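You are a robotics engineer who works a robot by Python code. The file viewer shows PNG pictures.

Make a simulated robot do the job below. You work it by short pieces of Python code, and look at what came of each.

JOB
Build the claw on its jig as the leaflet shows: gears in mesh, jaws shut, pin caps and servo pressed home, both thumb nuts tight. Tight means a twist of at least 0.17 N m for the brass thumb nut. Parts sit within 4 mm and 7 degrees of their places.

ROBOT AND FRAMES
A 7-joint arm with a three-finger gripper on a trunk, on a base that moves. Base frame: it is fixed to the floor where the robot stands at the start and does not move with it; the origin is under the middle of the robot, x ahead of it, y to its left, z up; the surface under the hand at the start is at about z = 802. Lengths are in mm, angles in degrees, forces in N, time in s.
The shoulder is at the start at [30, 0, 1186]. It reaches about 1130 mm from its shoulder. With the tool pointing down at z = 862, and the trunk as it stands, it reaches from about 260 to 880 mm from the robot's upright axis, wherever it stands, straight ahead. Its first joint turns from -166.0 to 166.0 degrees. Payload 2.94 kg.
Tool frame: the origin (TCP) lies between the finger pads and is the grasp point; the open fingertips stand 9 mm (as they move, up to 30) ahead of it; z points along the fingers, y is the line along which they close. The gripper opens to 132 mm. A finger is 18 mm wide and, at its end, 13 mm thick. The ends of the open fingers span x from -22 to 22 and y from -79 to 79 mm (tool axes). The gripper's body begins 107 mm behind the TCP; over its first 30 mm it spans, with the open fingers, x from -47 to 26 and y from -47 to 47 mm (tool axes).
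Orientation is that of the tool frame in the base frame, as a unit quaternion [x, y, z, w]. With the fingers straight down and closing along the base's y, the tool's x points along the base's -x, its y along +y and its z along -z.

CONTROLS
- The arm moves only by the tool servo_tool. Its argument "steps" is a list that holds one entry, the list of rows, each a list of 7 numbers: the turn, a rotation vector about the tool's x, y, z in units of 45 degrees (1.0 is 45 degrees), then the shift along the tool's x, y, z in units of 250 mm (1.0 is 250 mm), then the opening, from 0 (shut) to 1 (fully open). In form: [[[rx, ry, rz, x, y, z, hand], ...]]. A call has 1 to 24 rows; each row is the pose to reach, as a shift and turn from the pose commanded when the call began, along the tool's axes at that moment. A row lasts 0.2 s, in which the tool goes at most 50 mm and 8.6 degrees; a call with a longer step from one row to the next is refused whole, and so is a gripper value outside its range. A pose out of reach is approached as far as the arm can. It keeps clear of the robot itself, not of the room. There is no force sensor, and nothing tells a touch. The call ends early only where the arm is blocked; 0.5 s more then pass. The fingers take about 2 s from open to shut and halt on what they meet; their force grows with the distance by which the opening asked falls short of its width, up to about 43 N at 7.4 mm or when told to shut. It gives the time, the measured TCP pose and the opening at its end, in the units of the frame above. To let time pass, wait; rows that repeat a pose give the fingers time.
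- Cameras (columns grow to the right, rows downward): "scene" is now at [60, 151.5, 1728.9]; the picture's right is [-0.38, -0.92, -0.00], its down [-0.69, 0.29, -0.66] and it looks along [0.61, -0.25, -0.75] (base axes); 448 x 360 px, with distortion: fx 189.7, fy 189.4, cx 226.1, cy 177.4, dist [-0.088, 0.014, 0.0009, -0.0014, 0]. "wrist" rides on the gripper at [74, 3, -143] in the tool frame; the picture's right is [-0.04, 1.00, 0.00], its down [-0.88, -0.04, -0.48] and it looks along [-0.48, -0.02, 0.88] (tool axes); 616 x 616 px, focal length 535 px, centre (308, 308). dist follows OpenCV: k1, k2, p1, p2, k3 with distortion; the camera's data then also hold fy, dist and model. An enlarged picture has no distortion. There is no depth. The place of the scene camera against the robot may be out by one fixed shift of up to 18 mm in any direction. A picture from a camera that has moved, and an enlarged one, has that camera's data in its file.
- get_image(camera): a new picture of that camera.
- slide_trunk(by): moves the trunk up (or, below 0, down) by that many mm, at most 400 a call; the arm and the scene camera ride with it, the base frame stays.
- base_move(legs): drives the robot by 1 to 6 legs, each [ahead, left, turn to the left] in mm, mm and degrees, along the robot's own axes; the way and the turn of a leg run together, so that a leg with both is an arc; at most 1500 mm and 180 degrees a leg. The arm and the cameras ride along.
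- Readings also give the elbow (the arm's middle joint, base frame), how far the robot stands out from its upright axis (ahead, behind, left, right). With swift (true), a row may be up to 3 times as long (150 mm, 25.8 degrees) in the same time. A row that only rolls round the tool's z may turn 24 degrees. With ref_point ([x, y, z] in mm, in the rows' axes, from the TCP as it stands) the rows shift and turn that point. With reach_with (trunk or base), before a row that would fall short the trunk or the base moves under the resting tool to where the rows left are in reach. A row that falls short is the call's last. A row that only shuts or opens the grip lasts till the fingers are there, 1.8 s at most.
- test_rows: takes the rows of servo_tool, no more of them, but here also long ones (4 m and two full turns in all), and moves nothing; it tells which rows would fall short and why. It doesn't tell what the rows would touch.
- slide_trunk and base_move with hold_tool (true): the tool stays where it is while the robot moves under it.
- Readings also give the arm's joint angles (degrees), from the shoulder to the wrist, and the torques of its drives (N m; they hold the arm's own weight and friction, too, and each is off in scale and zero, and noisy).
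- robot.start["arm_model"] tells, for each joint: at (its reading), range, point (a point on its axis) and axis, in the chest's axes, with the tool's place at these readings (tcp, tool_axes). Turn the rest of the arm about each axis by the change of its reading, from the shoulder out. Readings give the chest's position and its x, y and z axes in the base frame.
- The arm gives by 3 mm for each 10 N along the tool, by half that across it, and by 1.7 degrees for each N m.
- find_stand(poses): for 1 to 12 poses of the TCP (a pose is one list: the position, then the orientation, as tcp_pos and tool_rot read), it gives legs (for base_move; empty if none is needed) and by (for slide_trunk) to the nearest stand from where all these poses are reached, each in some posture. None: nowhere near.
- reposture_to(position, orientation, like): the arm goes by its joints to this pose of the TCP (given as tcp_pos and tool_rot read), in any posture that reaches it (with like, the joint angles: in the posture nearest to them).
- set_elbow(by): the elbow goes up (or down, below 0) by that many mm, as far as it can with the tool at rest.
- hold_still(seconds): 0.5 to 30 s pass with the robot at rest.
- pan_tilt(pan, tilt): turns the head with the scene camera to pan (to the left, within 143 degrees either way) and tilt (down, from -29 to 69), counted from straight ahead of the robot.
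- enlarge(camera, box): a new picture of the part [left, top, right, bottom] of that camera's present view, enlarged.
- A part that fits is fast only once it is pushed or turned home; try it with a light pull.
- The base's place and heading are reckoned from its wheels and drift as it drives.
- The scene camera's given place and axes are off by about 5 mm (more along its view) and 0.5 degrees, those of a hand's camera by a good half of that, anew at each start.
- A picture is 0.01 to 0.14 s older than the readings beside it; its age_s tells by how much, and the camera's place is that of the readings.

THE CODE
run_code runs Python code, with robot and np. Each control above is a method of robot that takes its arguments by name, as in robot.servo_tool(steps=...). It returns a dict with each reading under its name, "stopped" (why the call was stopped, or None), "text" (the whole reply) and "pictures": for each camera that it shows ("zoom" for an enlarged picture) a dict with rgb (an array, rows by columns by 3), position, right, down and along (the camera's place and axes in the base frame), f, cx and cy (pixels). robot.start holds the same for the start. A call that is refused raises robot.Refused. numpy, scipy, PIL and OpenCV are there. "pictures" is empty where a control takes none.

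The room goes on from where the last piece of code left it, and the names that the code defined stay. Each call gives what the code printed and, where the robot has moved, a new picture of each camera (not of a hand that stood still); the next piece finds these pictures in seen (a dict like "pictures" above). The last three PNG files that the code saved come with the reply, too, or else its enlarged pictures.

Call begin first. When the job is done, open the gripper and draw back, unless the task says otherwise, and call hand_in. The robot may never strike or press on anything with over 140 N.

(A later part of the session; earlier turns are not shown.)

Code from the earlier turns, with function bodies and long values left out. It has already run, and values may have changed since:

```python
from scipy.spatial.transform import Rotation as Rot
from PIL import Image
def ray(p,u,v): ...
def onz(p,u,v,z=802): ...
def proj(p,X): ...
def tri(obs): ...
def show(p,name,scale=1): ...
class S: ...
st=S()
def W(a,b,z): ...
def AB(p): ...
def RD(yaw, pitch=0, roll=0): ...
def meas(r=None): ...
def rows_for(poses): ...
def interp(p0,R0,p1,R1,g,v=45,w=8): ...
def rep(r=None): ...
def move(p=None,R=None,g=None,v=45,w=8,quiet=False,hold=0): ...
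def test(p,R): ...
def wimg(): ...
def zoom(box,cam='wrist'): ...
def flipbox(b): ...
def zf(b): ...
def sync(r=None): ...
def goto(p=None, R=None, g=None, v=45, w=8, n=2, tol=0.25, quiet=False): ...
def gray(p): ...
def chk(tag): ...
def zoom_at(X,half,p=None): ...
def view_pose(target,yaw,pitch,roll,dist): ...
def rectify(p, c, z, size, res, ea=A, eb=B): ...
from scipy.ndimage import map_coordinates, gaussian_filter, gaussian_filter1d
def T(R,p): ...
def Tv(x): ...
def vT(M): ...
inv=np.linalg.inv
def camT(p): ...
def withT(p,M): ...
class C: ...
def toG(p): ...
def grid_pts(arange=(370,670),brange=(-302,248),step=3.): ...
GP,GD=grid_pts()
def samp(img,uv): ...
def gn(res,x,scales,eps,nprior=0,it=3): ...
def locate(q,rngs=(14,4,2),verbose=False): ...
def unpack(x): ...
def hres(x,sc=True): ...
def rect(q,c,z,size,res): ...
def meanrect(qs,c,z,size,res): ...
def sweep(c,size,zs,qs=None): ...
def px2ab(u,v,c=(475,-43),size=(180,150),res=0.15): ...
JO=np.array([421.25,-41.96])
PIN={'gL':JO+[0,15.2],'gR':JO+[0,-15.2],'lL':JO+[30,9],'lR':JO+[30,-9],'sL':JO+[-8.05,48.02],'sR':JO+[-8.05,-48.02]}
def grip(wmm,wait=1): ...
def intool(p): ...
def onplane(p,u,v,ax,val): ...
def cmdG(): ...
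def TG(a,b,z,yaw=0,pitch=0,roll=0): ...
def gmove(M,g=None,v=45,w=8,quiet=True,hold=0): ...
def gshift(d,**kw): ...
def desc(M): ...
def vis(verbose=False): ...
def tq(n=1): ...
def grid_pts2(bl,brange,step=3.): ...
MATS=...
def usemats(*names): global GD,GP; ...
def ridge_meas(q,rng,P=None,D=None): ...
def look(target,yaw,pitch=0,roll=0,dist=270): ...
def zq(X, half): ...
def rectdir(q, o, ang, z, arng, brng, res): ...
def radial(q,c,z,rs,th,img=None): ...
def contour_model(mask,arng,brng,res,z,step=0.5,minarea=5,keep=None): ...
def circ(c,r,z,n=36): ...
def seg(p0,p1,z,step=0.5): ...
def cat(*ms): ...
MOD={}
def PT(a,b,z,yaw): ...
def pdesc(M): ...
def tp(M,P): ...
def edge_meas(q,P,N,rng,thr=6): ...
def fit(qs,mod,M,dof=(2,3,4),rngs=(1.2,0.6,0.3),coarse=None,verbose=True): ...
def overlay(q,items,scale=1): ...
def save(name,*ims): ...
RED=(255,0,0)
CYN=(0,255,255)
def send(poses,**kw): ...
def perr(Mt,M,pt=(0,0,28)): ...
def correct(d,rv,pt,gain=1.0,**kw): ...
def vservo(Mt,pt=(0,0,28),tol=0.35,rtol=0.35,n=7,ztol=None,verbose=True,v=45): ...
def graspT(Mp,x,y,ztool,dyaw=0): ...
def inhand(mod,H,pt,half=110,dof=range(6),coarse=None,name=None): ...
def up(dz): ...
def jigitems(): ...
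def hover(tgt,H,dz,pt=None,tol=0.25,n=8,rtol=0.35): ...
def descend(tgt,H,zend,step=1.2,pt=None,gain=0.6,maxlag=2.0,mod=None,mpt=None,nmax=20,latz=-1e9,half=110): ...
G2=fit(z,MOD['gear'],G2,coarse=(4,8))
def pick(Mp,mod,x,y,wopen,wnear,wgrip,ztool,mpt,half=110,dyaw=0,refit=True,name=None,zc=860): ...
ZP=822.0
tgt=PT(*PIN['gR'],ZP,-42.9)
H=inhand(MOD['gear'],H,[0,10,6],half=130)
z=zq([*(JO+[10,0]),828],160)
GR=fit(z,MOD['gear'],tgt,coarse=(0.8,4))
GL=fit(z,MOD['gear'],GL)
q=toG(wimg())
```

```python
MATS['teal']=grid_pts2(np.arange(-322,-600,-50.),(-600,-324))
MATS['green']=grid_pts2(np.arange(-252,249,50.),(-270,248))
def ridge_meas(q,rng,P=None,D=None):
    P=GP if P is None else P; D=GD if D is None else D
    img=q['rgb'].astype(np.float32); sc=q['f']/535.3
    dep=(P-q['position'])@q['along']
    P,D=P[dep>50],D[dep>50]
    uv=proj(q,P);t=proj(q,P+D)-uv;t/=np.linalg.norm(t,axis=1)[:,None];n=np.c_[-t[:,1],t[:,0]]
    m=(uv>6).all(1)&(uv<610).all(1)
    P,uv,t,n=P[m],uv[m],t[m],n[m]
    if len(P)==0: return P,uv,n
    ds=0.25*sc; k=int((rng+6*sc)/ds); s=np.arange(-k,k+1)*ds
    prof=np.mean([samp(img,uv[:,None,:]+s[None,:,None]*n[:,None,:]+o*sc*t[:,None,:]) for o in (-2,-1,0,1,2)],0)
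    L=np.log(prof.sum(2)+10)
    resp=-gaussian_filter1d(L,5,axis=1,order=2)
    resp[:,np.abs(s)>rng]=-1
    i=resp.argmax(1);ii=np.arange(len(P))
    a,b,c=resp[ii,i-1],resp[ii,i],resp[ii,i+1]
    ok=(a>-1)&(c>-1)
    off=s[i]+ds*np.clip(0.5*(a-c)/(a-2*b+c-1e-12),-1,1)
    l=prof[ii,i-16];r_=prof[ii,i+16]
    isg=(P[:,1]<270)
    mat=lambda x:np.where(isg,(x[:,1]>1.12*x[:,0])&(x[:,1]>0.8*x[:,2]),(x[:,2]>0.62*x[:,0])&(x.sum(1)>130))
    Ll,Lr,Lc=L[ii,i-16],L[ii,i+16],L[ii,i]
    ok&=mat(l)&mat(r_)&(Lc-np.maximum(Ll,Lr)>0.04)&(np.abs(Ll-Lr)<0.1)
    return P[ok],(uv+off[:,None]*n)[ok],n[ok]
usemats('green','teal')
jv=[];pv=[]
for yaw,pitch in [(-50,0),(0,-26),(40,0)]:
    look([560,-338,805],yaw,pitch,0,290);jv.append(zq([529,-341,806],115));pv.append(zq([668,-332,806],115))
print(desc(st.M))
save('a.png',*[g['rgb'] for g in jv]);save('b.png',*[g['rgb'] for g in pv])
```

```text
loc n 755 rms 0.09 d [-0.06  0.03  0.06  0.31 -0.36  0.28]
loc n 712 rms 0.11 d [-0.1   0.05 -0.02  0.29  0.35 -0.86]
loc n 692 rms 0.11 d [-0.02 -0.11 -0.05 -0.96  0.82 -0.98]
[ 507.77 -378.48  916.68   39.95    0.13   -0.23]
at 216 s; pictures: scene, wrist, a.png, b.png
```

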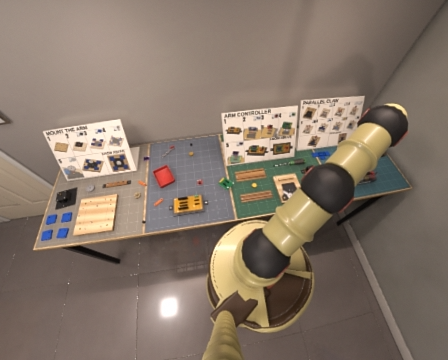

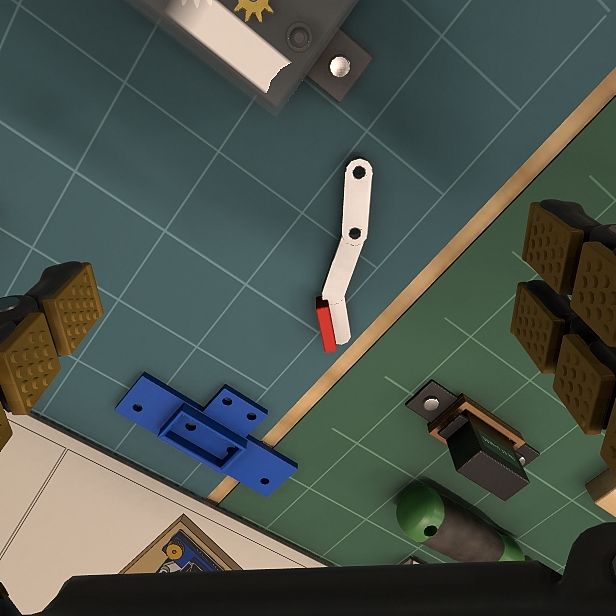

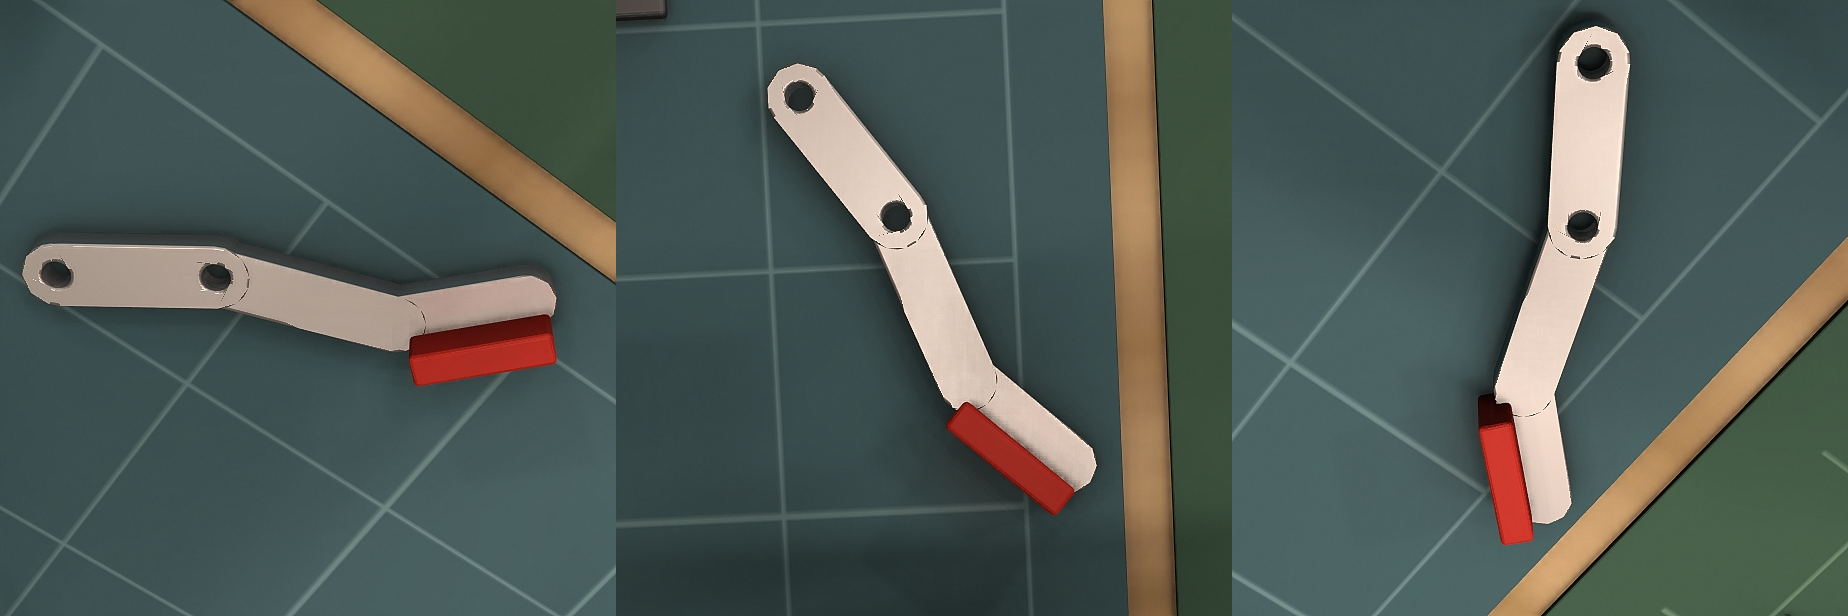

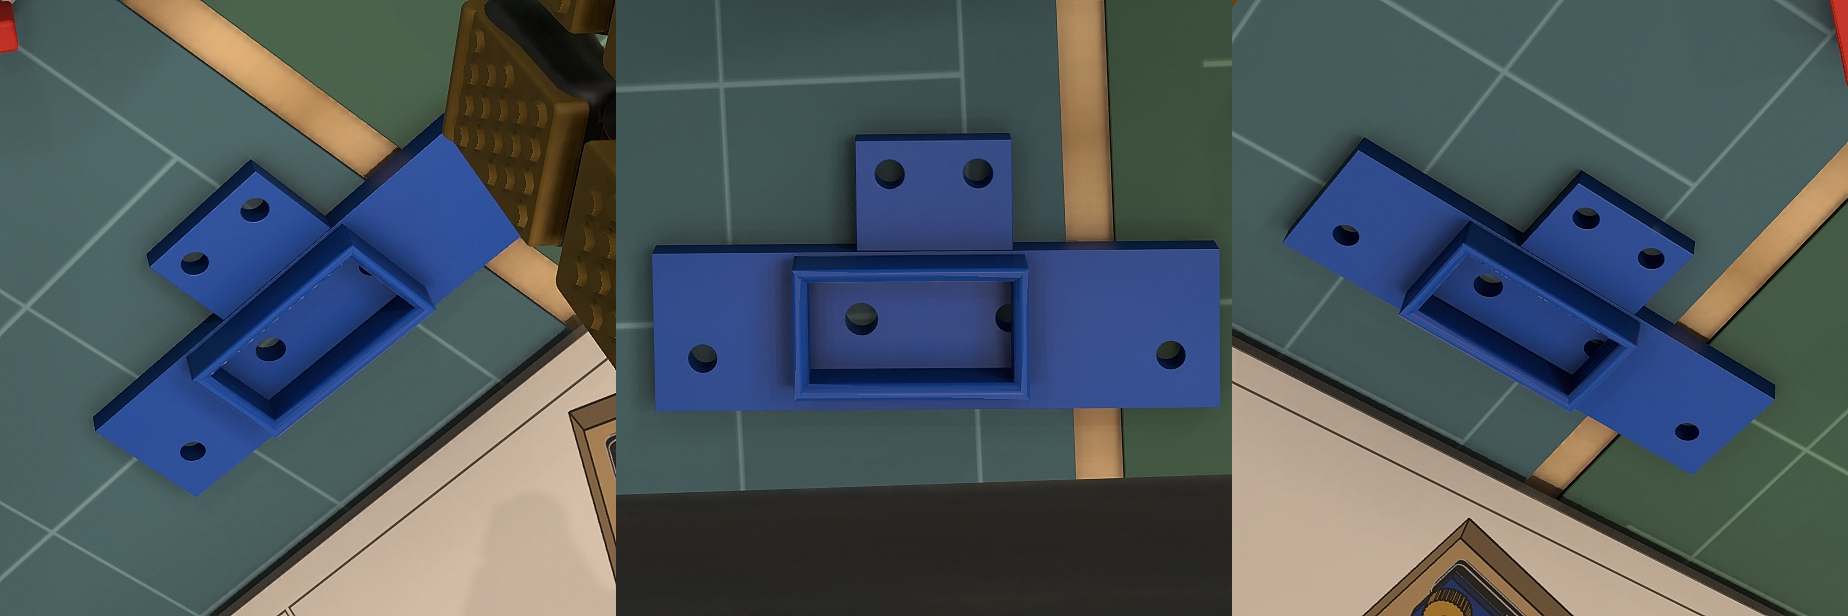

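```python
def t3(vs,*uv):
    X,e=tri([(vs[i],u-616*i,v) for i,(u,v) in enumerate(uv) if u is not None]);print(X,e);return X
h1=t3(jv,(55.5,274),(799,96.5),(1593.5,62));h2=t3(jv,(215.5,277),(896,216),(1583,226))
pc=[t3(jv,(417,386),(947,425),(1480,429)),t3(jv,(556,362),(1058,515),(1502,545)),t3(jv,(551,334),(1075,492),(1534,541)),t3(jv,(411,358),(965,402),(1514,424))]
d=(h2-h1)[:2];print(np.linalg.norm(d));ja=np.degrees(np.arctan2(d[1],d[0]))
JL=PT(h1[0],h1[1],802,ja);print(tp(inv(JL),np.array(pc)))
# in the assembled orientation
a0=np.degrees(np.arctan2(-6.2,30));Ja=PT(0,0,0,a0)@inv(JL);print(tp(Ja,np.array(pc)))
imj=rectdir(jv[1],h1,ja,h1[2],(-10,100),(-25,15),0.09)
print('plate')
s1=t3(pv,(192.5,451),(702.5,358.5),(1346,235));s2=t3(pv,(None,None),(1171,355),(1687,432))
l1=t3(pv,(194.5,263),(889.5,174),(1586,218.5));l2=t3(pv,(255,209.5),(978,173),(1651,258.5));g1=t3(pv,(271,349),(861.5,319),(1488,285.5))
rim=[t3(pv,(191,378),(793,270),(1466,243)),t3(pv,(352,251),(1028,268),(1639,342)),t3(pv,(436,309),(1030,399),(1571,410)),t3(pv,(276,437),(795,401),(1399,314))]
d=(s1-s2)[:2];print(np.linalg.norm(d));pa=np.degrees(np.arctan2(d[1],d[0]))-90
PL=PT(0,0,802,pa);PL[:2,3]=(s1+s2)[:2]/2+8*PL[:2,0];print(pdesc(PL));print(tp(inv(PL),np.array([s1,s2,l1,l2,g1]+rim)))
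imp=rectdir(pv[1],PL[:2,3],pa,s1[2],(-25,45),(-65,65),0.1)
save('a.png',imj);save('b.png',imp)
```

```text
[ 486.04 -363.83  807.55] [0.07, 0.02, 0.05]
[ 510.74 -345.65  807.76] [0.04, 0.07, 0.05]
[ 552.9  -337.37  816.61] [0.22, 0.23, 0.11]
[ 571.35 -316.97  816.26] [0.16, 0.45, 0.37]
[ 566.73 -312.95  816.5 ] [0.13, 0.18, 0.12]
[ 548.3  -333.22  816.65] [0.26, 0.42, 0.4]
30.667868614234408
[[ 69.53 -18.32  14.61]
 [ 96.48 -12.84  14.26]
 [ 95.14  -6.87  14.5 ]
 [ 68.29 -12.26  14.65]]
[[ 64.38 -32.02  14.61]
 [ 91.89 -32.1   14.26]
 [ 91.78 -25.98  14.5 ]
 [ 64.39 -25.82  14.65]]
plate
[ 675.65 -378.2   806.79] [0.05, 0.05, 0.03]
[ 678.78 -282.21  806.89] [0.02, 0.02]
[ 638.91 -337.95  806.8 ] [0.07, 0.03, 0.09]
[ 639.53 -319.92  806.75] [0.04, 0.07, 0.08]
[ 668.87 -345.11  806.63] [0.04, 0.05, 0.07]
[ 654.65 -357.86  814.79] [0.24, 0.28, 0.18]
[ 656.06 -311.56  815.49] [0.94, 0.28, 1.02]
[ 683.1  -312.05  814.42] [0.18, 0.13, 0.22]
[ 681.66 -359.01  814.42] [0.07, 0.09, 0.07]
96.04402324059316
[ 669.22 -329.94  802.    178.13   -0.      0.  ]
[[ -8.    48.02   4.79]
 [ -8.   -48.02   4.89]
 [ 30.03   8.99   4.8 ]
 [ 30.    -9.05   4.75]
 [ -0.15  15.17   4.63]
 [ 13.65  28.37  12.79]
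 [ 13.76 -17.95  13.49]
 [-13.29 -18.34  12.42]
 [-13.38  28.65  12.42]]
at 216 s; pictures: a.png, b.png
```

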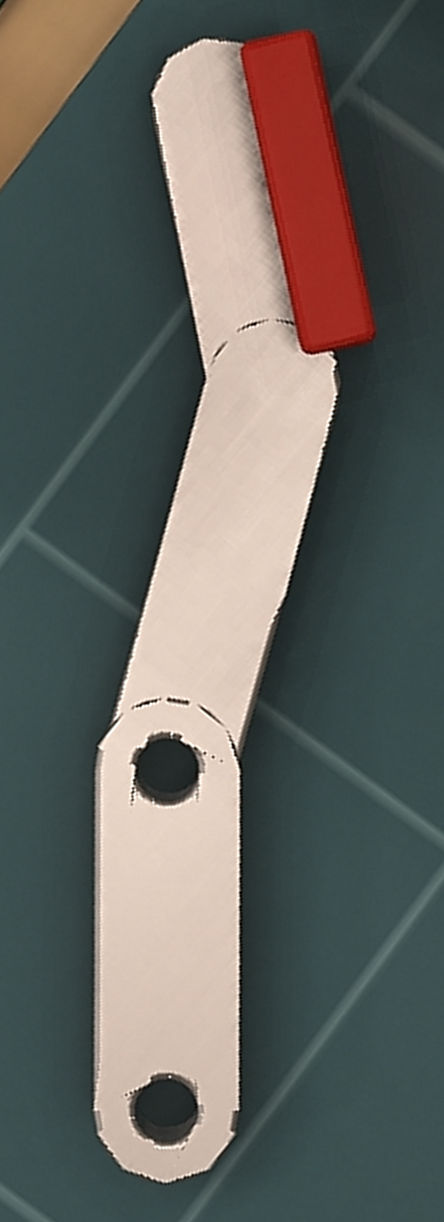

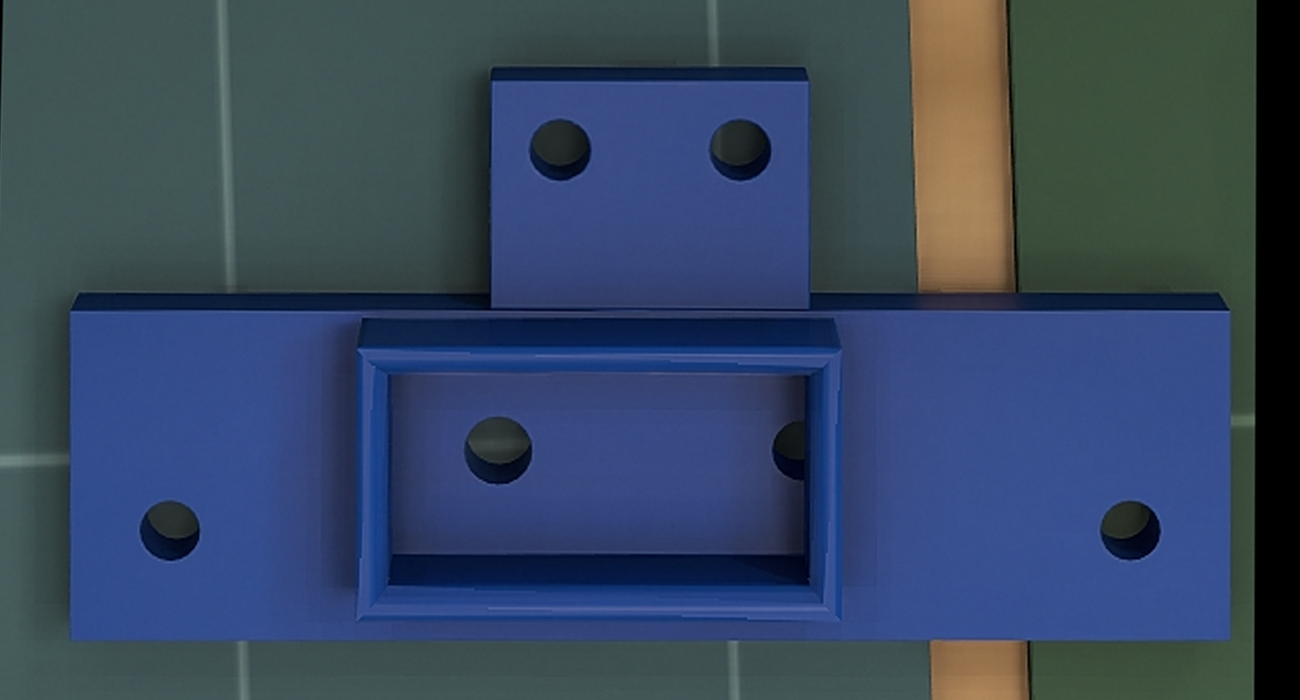

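```python
usemats('green')
gmove(TG(480,-150,930,10));grip(0,0)
def gears(verbose=True,rng=3):
    global GL,GR
    z=zq([*(JO+[12,0]),828],150);st.z=z
    out=[]
    for G in (GL,GR):
        # search the turn about the hub first
        best=None
        for an in np.arange(-rng,rng+.1,1.5):
            P=tp(G@PT(0,0,0,an),MOD['gear'][0]);N=MOD['gear'][1]@(G@PT(0,0,0,an))[:3,:3].T
            ok,uv,n=edge_meas(z,P,N,0.4);s=ok.sum()
            if best is None or s>best[0]: best=(s,an)
        out.append(fit(z,MOD['gear'],G@PT(0,0,0,best[1]),rngs=(0.6,0.3),verbose=False))
    GL,GR=out
    if verbose: print('L',pdesc(GL)[[0,1,3]],'R',pdesc(GR)[[0,1,3]])
    return pdesc(GL)[3],pdesc(GR)[3]
F=PT(*PIN['gL'],0,26)
p=tp(F,[40,5.8+42*np.sin(np.radians(17))+13+5,0])
Mg=TG(p[0],p[1],880,26);gmove(Mg);vservo(Mg,tol=0.8,n=3);gears()
Mg[2,3]=850;gshift([0,0,-28],v=8);vservo(Mg,tol=0.8,n=3);gears()
save('a.png',overlay(st.z,[(tp(GL,MOD['gear'][0]),RED),(tp(GR,MOD['gear'][0]),CYN)]))
```

```text
servo it 1 err [ 0.22 -0.18 -0.14] [-0.03  0.01  0.15] at [441.16  23.37 880.14  25.85   0.01   0.03] n 273
L [421.04 -26.94  42.85] R [421.18 -57.52 -42.96]
servo it 1 err [-0.48  0.38  0.16] [-0.04 -0.02  0.15] at [441.88  22.81 849.84  25.85  -0.02   0.04] n 198
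L [421.07 -26.93  42.85] R [421.19 -57.51 -42.95]
at 224 s; pictures: scene, wrist, a.png
```

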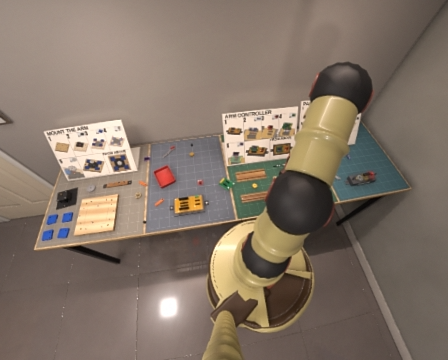

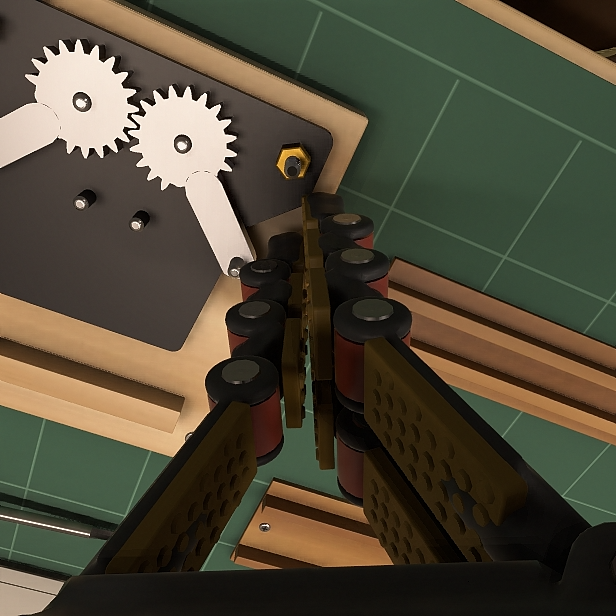

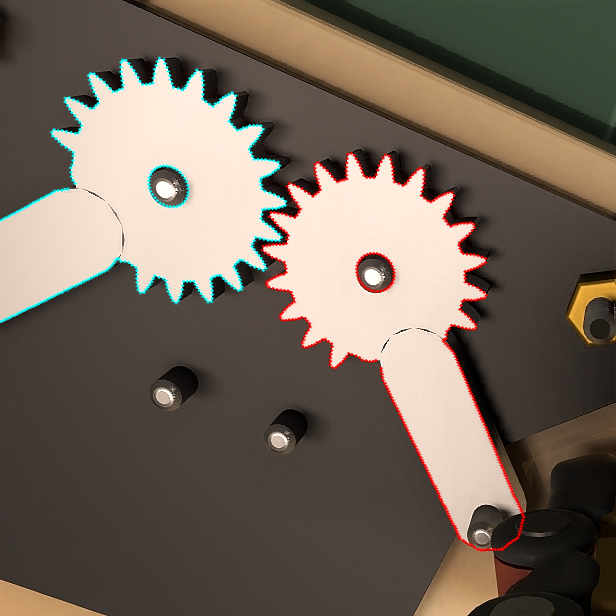

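```python
def pushgear(side,target,dirv,nmax=25):
    for i in range(nmax):
        vis();th=gears(False,rng=4.5)[side]
        rem=abs(th)-target
        print(i,'L %.2f R %.2f'%(pdesc(GL)[3],pdesc(GR)[3]),desc(st.M)[:3],tq()[[0,1,2,3]])
        if rem<0.5: break
        d=np.clip(np.radians(rem)*42*0.6,0.4,2.0)
        gshift(np.r_[dirv*d,0],hold=1)
pushgear(0,26.2,-F[:2,1])
save('a.png',overlay(st.z,[(tp(GL,MOD['gear'][0]),RED),(tp(GR,MOD['gear'][0]),CYN)]))
```

```text
0 L 42.85 R -42.95 [441.88  22.8  849.84] [  0.78 -22.2  -16.43  -5.46]
1 L 42.86 R -42.95 [441.83  21.7  850.47] [  1.27 -21.1  -16.87  -5.75]
2 L 42.85 R -42.94 [443.21  19.94 850.29] [  0.73 -21.75 -16.86  -5.56]
3 L 42.82 R -42.94 [444.52  18.12 850.55] [  1.44 -22.07 -16.65  -5.55]
4 L 40.23 R -42.81 [445.15  16.03 850.25] [  1.28 -20.98 -16.58  -5.71]
5 L 38.92 R -42.23 [445.48  14.18 850.39] [  2.17 -22.22 -16.41  -5.46]
6 L 37.63 R -42.21 [446.07  13.42 850.26] [  1.39 -21.41 -17.49  -6.73]
7 L 36.33 R -42.23 [446.65  12.83 850.41] [  2.71 -20.8  -17.95  -8.59]
8 L 32.24 R -42.22 [448.63   9.99 851.02] [  2.79 -21.99 -17.5   -7.6 ]
9 L 25.90 R -42.65 [450.69   6.72 850.22] [  3.05 -21.31 -18.    -8.8 ]
at 230 s; pictures: scene, wrist, a.png
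```

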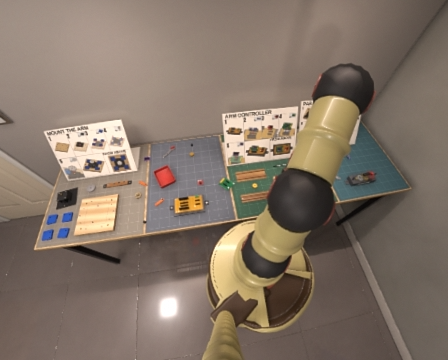

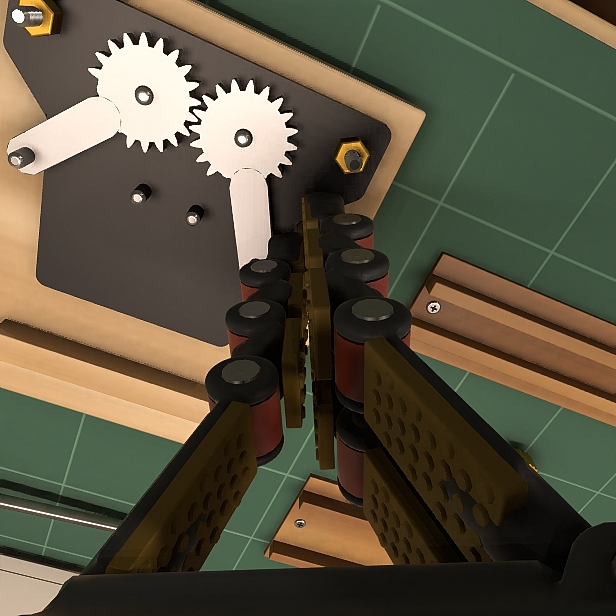

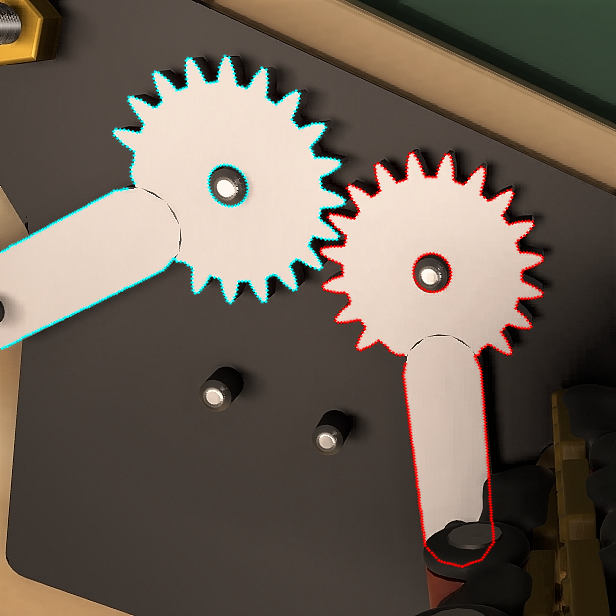

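```python
gshift(np.r_[F[:2,1]*8,0],v=3);vis();gears()
gshift([0,0,50],v=15);grip(70,0)
ims=[];vs=[]
for yaw,pitch in [(0,-22),(0,25)]:
    look([*(JO+[15,-10]),826],yaw,pitch,0,250);gears();vs.append(st.z)
    ims.append(zq([*JO,828],50)['rgb']);ims.append(zq([*(JO+[20,-32]),826],65)['rgb'])
fit(vs,MOD['gear'],GL,dof=range(6));fit(vs,MOD['gear'],GR,dof=range(6))
Image.fromarray(np.vstack([np.hstack(ims[:2]),np.hstack(ims[2:])])).save('a.png')
```

```text
L [420.99 -27.01  25.25] R [421.22 -57.46 -42.65]
loc n 305 rms 0.08 d [ 0.07 -0.   -0.   -0.45  0.92  0.29]
L [420.98 -26.97  25.26] R [421.23 -57.42 -42.63]
loc n 314 rms 0.09 d [-0.02  0.01 -0.   -0.1  -0.23  0.2 ]
L [421.23 -26.98  25.24] R [421.37 -57.46 -42.61]
fit [420.98 -27.   822.12  25.25  -0.13   0.05] inl 711/956
fit [421.24 -57.42 822.12 -42.61  -0.12  -0.03] inl 729/956
at 238 s; pictures: scene, wrist, a.png
```

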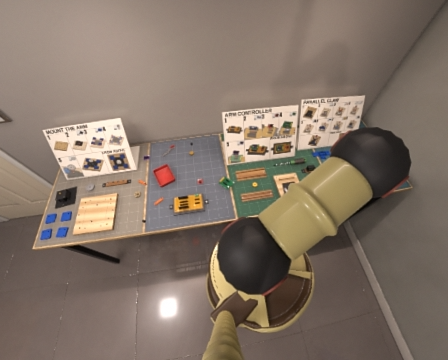

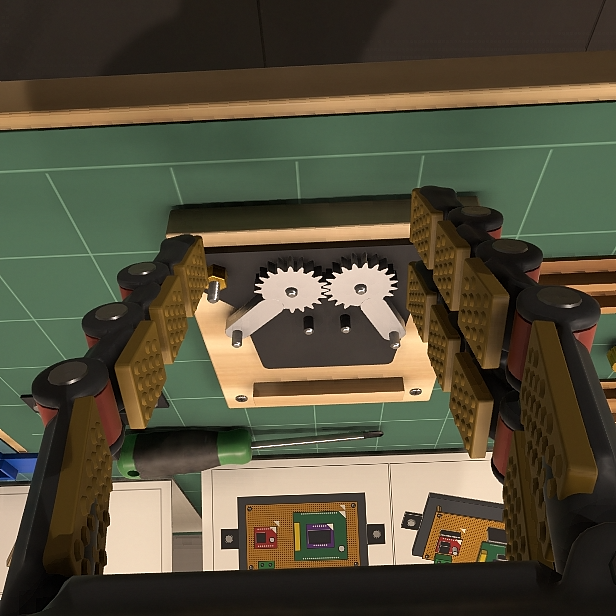

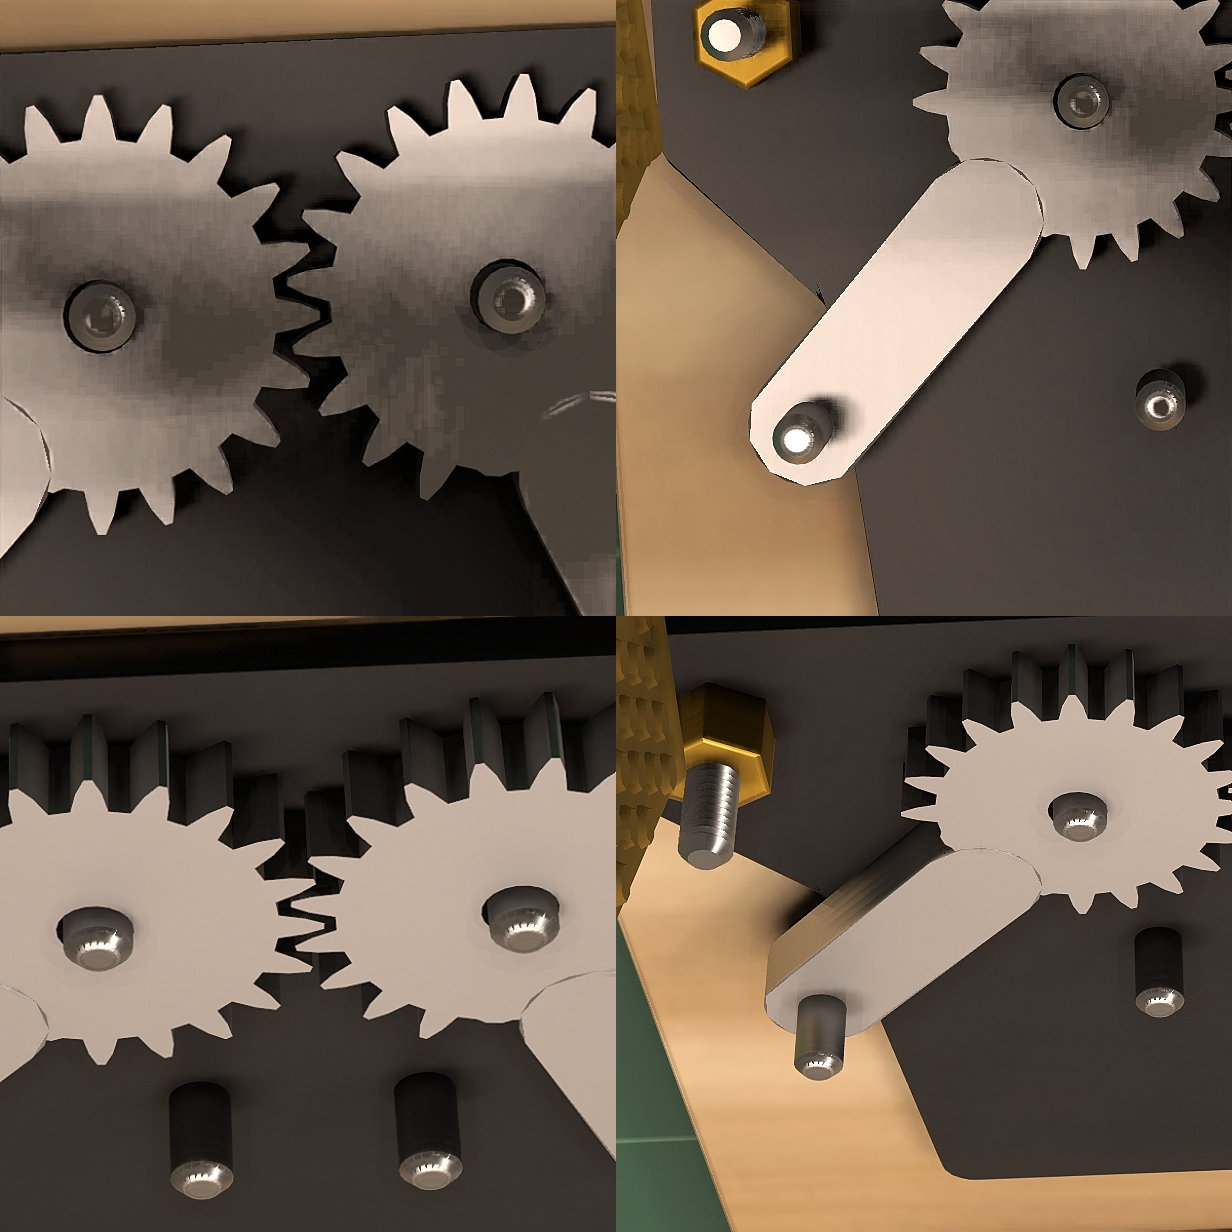

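```python
rep()
gmove(TG(440,-70,920,0));rep()
grip(15.5)
GRf=GR.copy();GRf[2,3]=822
Mg=graspT(GRf,36,0,875);gmove(Mg);rep();vservo(Mg,tol=0.6,n=3);gears()
gshift([0,0,-14],v=7);vservo(graspT(GR,36,0,861),tol=0.35,n=6)
save('a.png',overlay(zq([*(JO+[20,-25]),828],130),jigitems()))
```

```text
t 237.9 p [ 291.6 -223.5  873.5] err [ 1.96  1.47 -1.38] rerr [-0.14 -0.17 -0.23] w 70.0 q [96.9, -19.3, 76.8, 99.5, 63.8, 25.8, -125.4]
t 240.5 p [ 347.1 -281.6  920.1] err [ 0.19 -0.94 -0.66] rerr [-0.16 -0.24 -0.05] w 70.0 q [75.9, 11.0, 36.1, 105.5, 0.5, 27.0, -46.0]
t 244.4 p [ 348.3 -294.8  875.2] err [ 0.82  0.16 -0.58] rerr [-0.39  0.24 -0.07] w 15.5 q [75.9, 16.4, 38.0, 101.8, -0.6, 23.3, -2.3]
servo it 3 err [ 0.74 -0.4  -0.15] [-0.07 -0.01  0.2 ] at [446.92 -81.67 875.15 -42.81  -0.01   0.07] n 296
L [421.01 -26.98  25.26] R [421.26 -57.45 -42.63]
servo it 6 err [0.83 0.26 0.97] [ 0.38  0.06 -0.32] at [446.68 -82.12 860.02 -42.3    0.06  -0.38] n 260
at 250 s; pictures: scene, wrist, a.png
```

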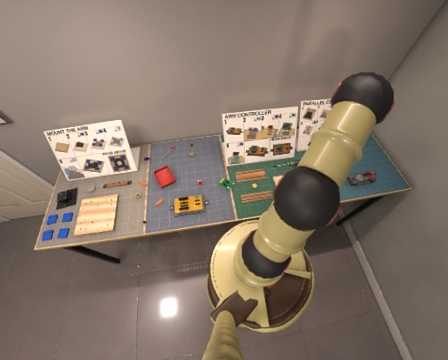

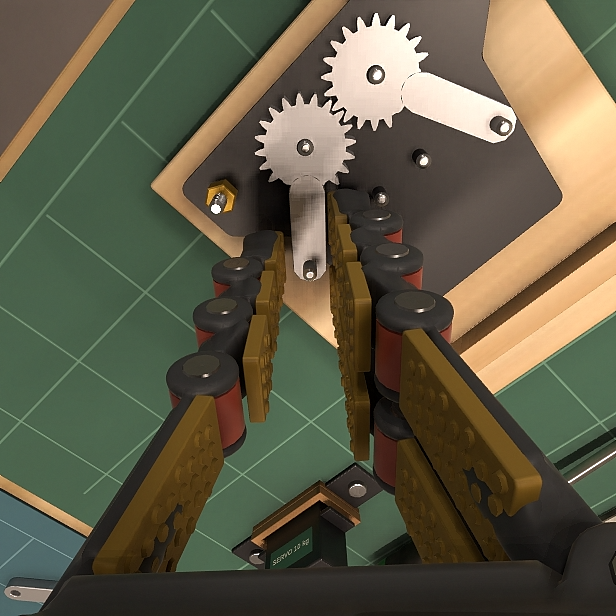

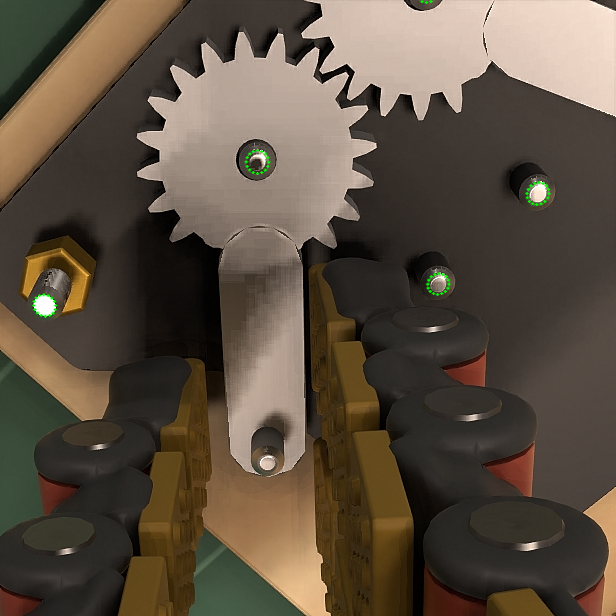

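```python
I4=np.eye(4)
Mg=graspT(GR,36.3,0,851.2)
descend(Mg,I4,0,step=1.8,pt=(0,0,28))
print(grip(7,2));M=vis();gears();H=inv(M)@GR;print(pdesc(H))
def ascend(tgt,H,hend,step=1.5,pt=None,gain=0.6,maxlag=2.5):
    ptt=tp(H,[0,0,0] if pt is None else pt)
    M=vis();lag0=tp(M,ptt)[2]-tp(cmdG(),ptt)[2]
    for i in range(20):
        d,rv=perr(tgt@inv(H),M,ptt)
        if -d[2]>hend: return True
        correct(np.r_[d[:2]*gain,step],rv*0,ptt,hold=1)
        M=vis();d,rv=perr(tgt@inv(H),M,ptt);lag=tp(M,ptt)[2]-tp(cmdG(),ptt)[2]-lag0
        print('h %.2f lat %s lag %.2f'%(-d[2],d[:2],lag),tq()[[1,2,3,5]])
        if abs(lag)>maxlag: print('resistance');return False
ok=ascend(PT(*PIN['gR'],822,-42.6),H,10)
H=inhand(MOD['gear'],H,[5,5,6],half=130,name='a.png')
```

```text
h 7.17 lat [-0.38 -0.53] lag 0.15  [-25.21 -18.68  -7.34  -0.29]
h 5.34 lat [ 0.62 -0.38] lag 0.11  [-24.99 -18.39  -7.2   -0.4 ]
h 4.15 lat [ 0.26 -0.04] lag 0.73  [-24.64 -18.4   -7.35  -0.46]
h 2.25 lat [-0.03  0.2 ] lag 0.63  [-25.27 -18.07  -7.42  -0.42]
h 0.53 lat [-0.22  0.35] lag 0.71  [-25.35 -18.07  -6.92  -0.39]
h 0.74 lat [-0.22  0.37] lag 1.45  [-25.14 -18.33  -7.33  -0.39]
h 0.02 lat [-0.65 -0.47] lag 1.47  [-25.56 -18.06  -6.84  -0.4 ]
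11.9
L [421.01 -26.98  25.26] R [421.29 -57.64 -42.29]
[ 35.71   0.13  28.71 180.    -0.14  -0.34]
h 1.29 lat [-0.2   0.41] lag -0.21 [-25.96 -18.56  -7.68  -0.76]
h 2.63 lat [0.15 0.42] lag -0.37 [-24.95 -18.66  -7.25  -0.33]
h 3.98 lat [0.01 0.48] lag -0.52 [-24.79 -18.82  -7.39  -0.3 ]
h 5.50 lat [-0.24 -0.15] lag -0.50 [-24.9  -18.32  -7.31  -0.28]
h 7.03 lat [ 0.48 -0.21] lag -0.47 [-25.55 -18.98  -7.76  -0.27]
h 8.79 lat [0.17 0.05] lag -0.21 [-26.09 -18.63  -7.06  -0.32]
h 10.62 lat [-0.23  0.42] lag 0.12 [-24.7  -18.5   -7.26  -0.35]
fit [421.44 -57.55 832.88 -42.27  -0.01   0.1 ] inl 405/478
in hand [ 35.76   0.12  28.45 179.98  -0.11  -0.28]
at 259 s; pictures: scene, wrist, a.png
```

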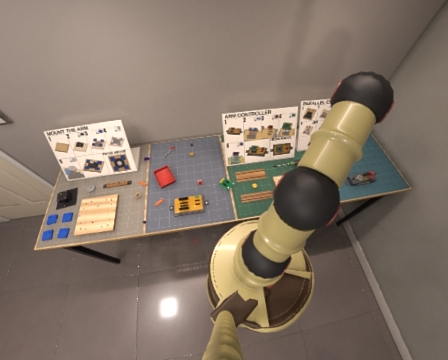

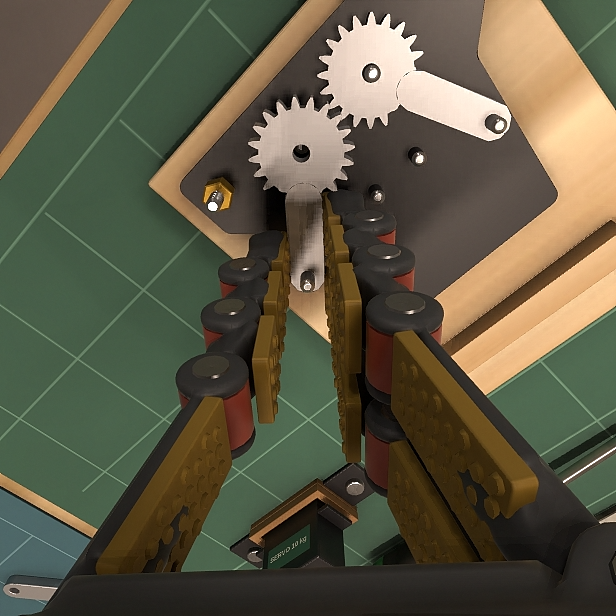

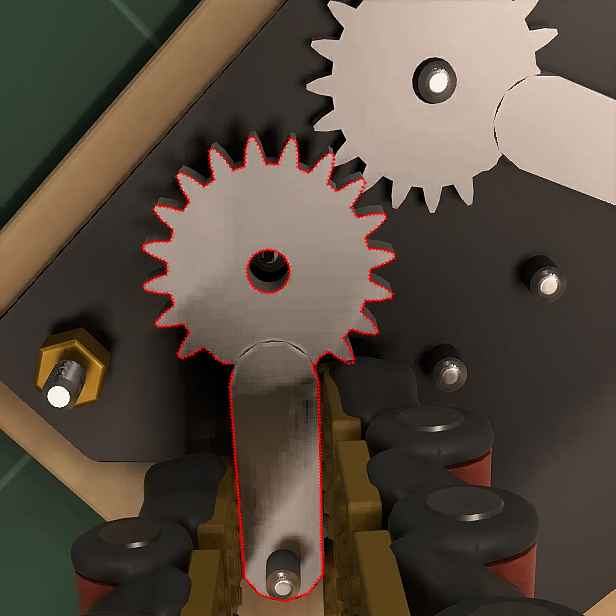

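```python
gshift([0,0,30],v=15)
tmp=PT(430,-215,802,60)
gmove(up(65)@tmp@inv(H),v=30);hover(tmp,H,8,tol=1.0,n=2)
descend(tmp,H,0.2,step=2.5,gain=0);print(grip(22));gshift([0,0,30],v=15)
vis();z=zq(tp(tmp,[12,0,6]),110);G2=fit(z,MOD['gear'],tmp,coarse=(2,3))
M=cmdG();gmove(TG(*M[:3,3],-30))
H=pick(G2,MOD['gear'],37.5,0,22,13,7,831.2,[15,0,6],dyaw=180,name='a.png')
```

```text
servo it 2 err [-0.    0.19 -0.64] [-0.06  0.2  -0.24] at [ 447.62 -184.21  839.25   60.23    0.49    0.01] n 231
h 5.59 lat [-0.35  0.66] lag -0.55  [-30.09 -19.82  -8.2   -0.42]
h 3.58 lat [-0.76  0.3 ] lag -0.06  [-30.01 -20.15  -8.01  -0.41]
h 0.43 lat [-0.97  0.4 ] lag -0.70  [-30.63 -19.67  -8.47  -0.42]
22.4
fit [ 431.43 -215.71  802.     60.81    0.      0.  ] inl 424/478
servo it 2 err [-0.14 -0.48 -0.01] [-0.21 -0.21  0.05] at [ 449.7  -182.45  860.01 -119.24   -0.21    0.21] n 217
fit [ 431.35 -215.8   802.     60.81    0.      0.  ] inl 344/478
servo it 5 err [ 0.91 -0.14  0.54] [-0.29 -0.03  0.08] at [ 448.48 -182.91  833.86 -119.27   -0.03    0.29] n 206
down [ 448.83 -183.27  831.07 -119.28   -0.03    0.27]
grip 13.5 12.1
fit [ 431.07 -215.77  802.     60.7     0.      0.  ] inl 249/478
in hand [-37.78   0.25  29.64   0.02   0.13  -0.43]
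at 283 s; pictures: scene, wrist, a.png
```

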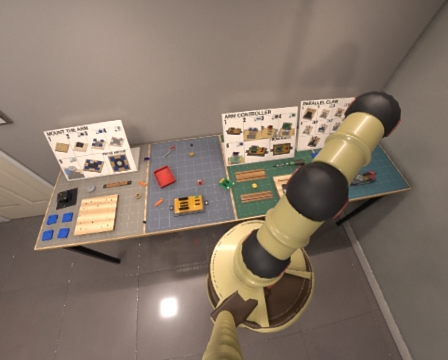

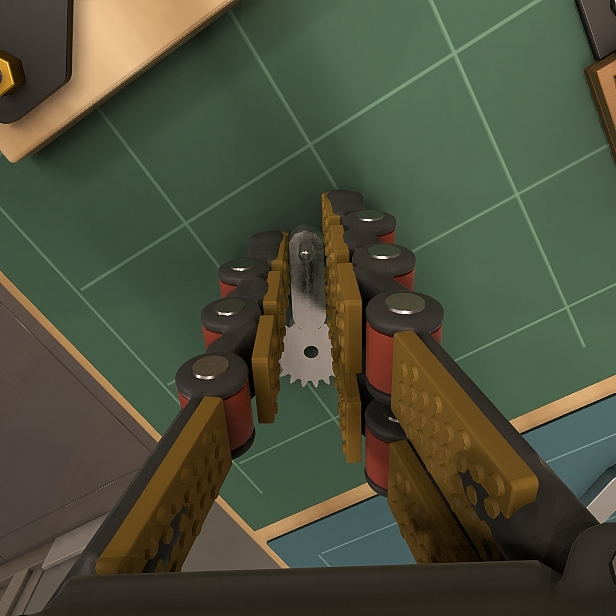

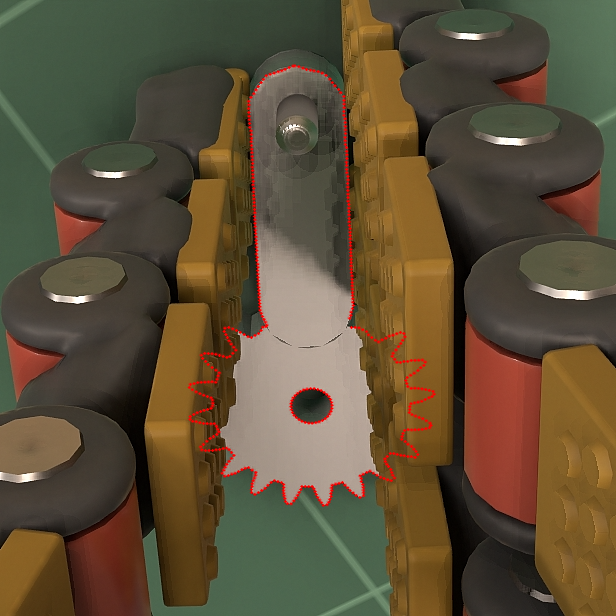

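```python
def sub(mod,f): m=np.array([f(p) for p in mod[0]]);return mod[0][m],mod[1][m]
MOD['gearF']=sub(MOD['gear'],lambda p:abs(p[1])<(8 if p[0]<0 else 6.5))
H0=H.copy()
gshift([0,0,10],v=5);gshift([0,0,60],v=25)
H=inhand(MOD['gearF'],H,[15,0,6],half=100)
tgt=PT(*PIN['gR'],822,-26.5)
Mb=inv(C.GB)@up(50)@tgt@inv(H);print(test(Mb[:3,3],Rot.from_matrix(Mb[:3,:3])))
gmove(up(50)@tgt@inv(H),v=30);rep()
hover(tgt,H,22,tol=1.0)
H=inhand(MOD['gearF'],H,[15,0,6],half=100)
hover(tgt,H,10.5,tol=0.4,n=5);rep()
H=inhand(MOD['gearF'],H,[15,0,6],half=100)
save('a.png',overlay(st.z,[(tp(st.Mp,MOD['gearF'][0]),RED),(tp(GL,MOD['gear'][0]),CYN)]+jigitems(),1.6))
```

```text
fit [ 431.33 -216.25  871.72   60.61   -0.02   -0.07] inl 208/262
in hand [-37.74   0.24  29.6    0.1   -0.05  -0.27]
every row is in reach
t 287.8 p [ 359.2 -291.8  901.2] err [ 1.17 -0.16 -1.15] rerr [-0.19  0.42 -0.24] w 12.1 q [74.7, 13.3, 37.7, 102.0, 0.0, 26.7, 162.3]
servo it 3 err [-0.14  0.27  0.49] [-0.07  0.09 -0.12] at [455.25 -74.1  873.11 153.71   0.17   0.33] n 233
fit [421.67 -57.51 843.93 -26.49  -0.28  -0.16] inl 201/262
in hand [-37.45   0.2   29.18   0.2   -0.18  -0.1 ]
servo it 2 err [-0.32 -0.14  0.31] [ 0.34  0.08 -0.03] at [455.26 -73.34 861.41 153.73  -0.03  -0.16] n 214
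t 291.7 p [ 358.6 -290.7  861.3] err [ 1.43  0.96 -1.54] rerr [-0.37  0.23 -0.03] w 12.1 q [74.8, 17.1, 39.8, 100.2, -0.2, 22.5, 161.9]
fit [421.64 -57.05 832.29 -26.45  -0.18   0.45] inl 200/262
in hand [-37.39   0.19  29.09   0.19  -0.32  -0.16]
at 292 s; pictures: scene, wrist, a.png
```

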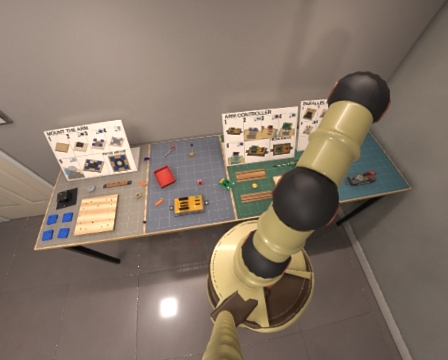

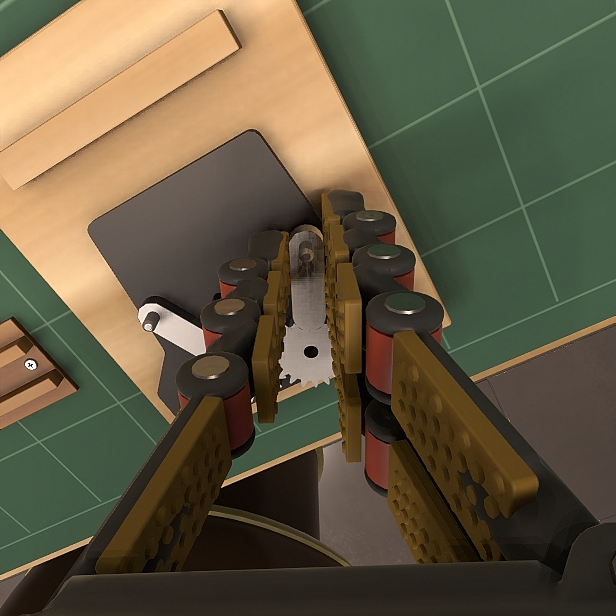

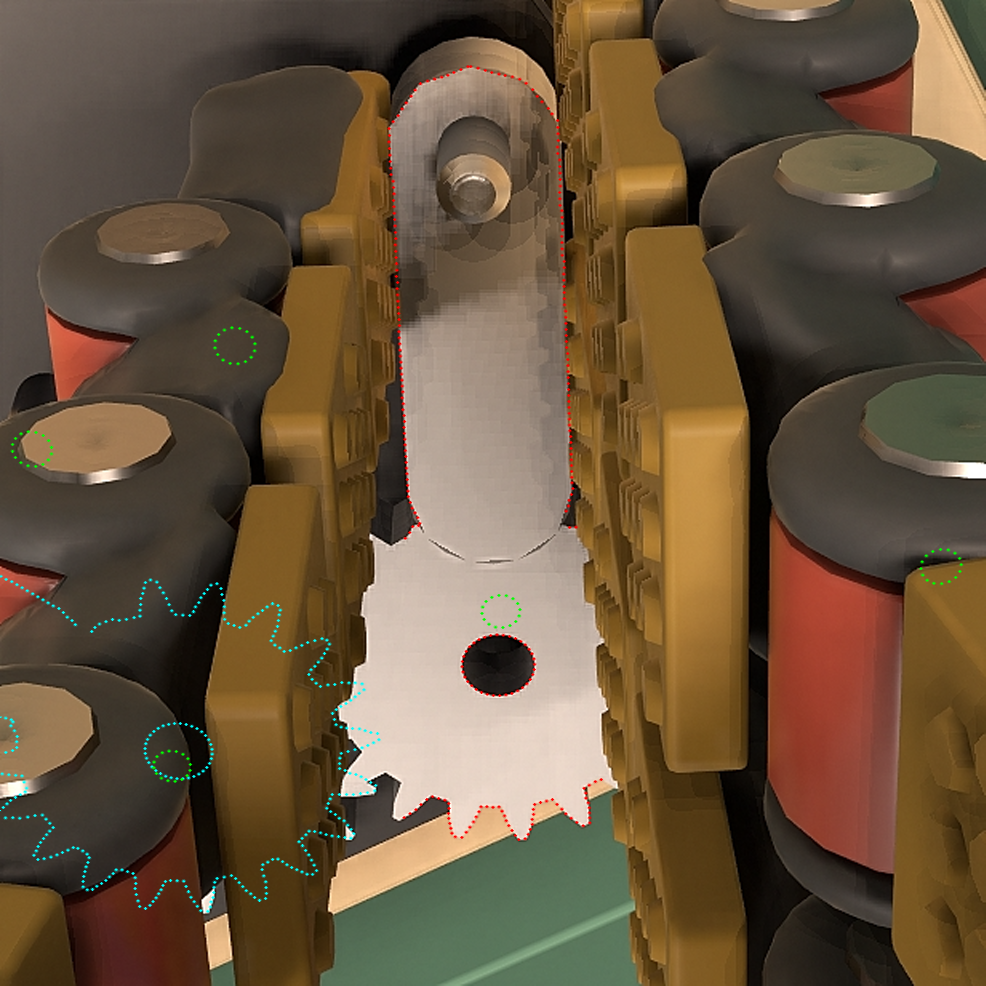

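```python
H[:3,3]=[-37.68,0.22,29.5]
hover(tgt,H,10.0,tol=0.4,n=3)
ok=descend(tgt,H,0.5,mod=MOD['gearF'],mpt=[15,0,6],half=100)
save('a.png',overlay(st.z,[(tp(st.Mp,MOD['gearF'][0]),RED),(tp(GL,MOD['gear'][0]),CYN)]+jigitems(),1.2))
```

```text
servo it 3 err [ 0.29 -0.06  0.08] [-0.07  0.19 -0.05] at [454.86 -73.75 861.3  153.74  -0.02   0.35] n 216
h 9.10 lat [-0.08  0.24] lag 0.38 shift [ 0.16 -0.02  0.22] tilt [-0.02 -0.19] [-24.66 -18.47  -7.86  -0.49]
h 7.13 lat [-0.24  0.31] lag -0.39 shift [ 0.22 -0.04  0.3 ] tilt [-0.1  -0.27] [-24.99 -19.    -7.95  -0.46]
h 5.72 lat [-0.19 -0.03] lag -0.60 shift [ 0.23 -0.07  0.32] tilt [ 0.32 -0.13] [-25.55 -18.69  -7.4   -0.29]
h 5.07 lat [-0.08  0.  ] lag -0.04 shift [0.12 0.01 0.13] tilt [ 0.29 -0.29] [-25.07 -18.45  -7.81  -0.46]
h 4.61 lat [ 0.25 -0.25] lag 0.69 shift [ 0.28 -0.08  0.4 ] tilt [ 0.05 -0.04] [-25.06 -17.54  -6.21  -0.08]
h 3.25 lat [-0.02 -0.21] lag 0.53 shift [ 0.24 -0.06  0.33] tilt [ 0.17 -0.16] [-24.81 -18.71  -7.39  -0.49]
h 2.49 lat [-0.18 -0.06] lag 0.97 shift [ 0.14 -0.01  0.18] tilt [ 0.28 -0.2 ] [-24.92 -18.63  -7.86  -0.54]
h 1.06 lat [-0.13 -0.21] lag 0.74 shift [ 0.22 -0.07  0.33] tilt [ 0.32 -0.06] [-24.8  -18.59  -7.56  -0.36]
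h 0.55 lat [ 0.15 -0.24] lag 0.79 shift [ 0.26 -0.1   0.39] tilt [ 0.17 -0.02] [-25.32 -17.84  -6.61  -0.3 ]
at 298 s; pictures: scene, wrist, a.png
```

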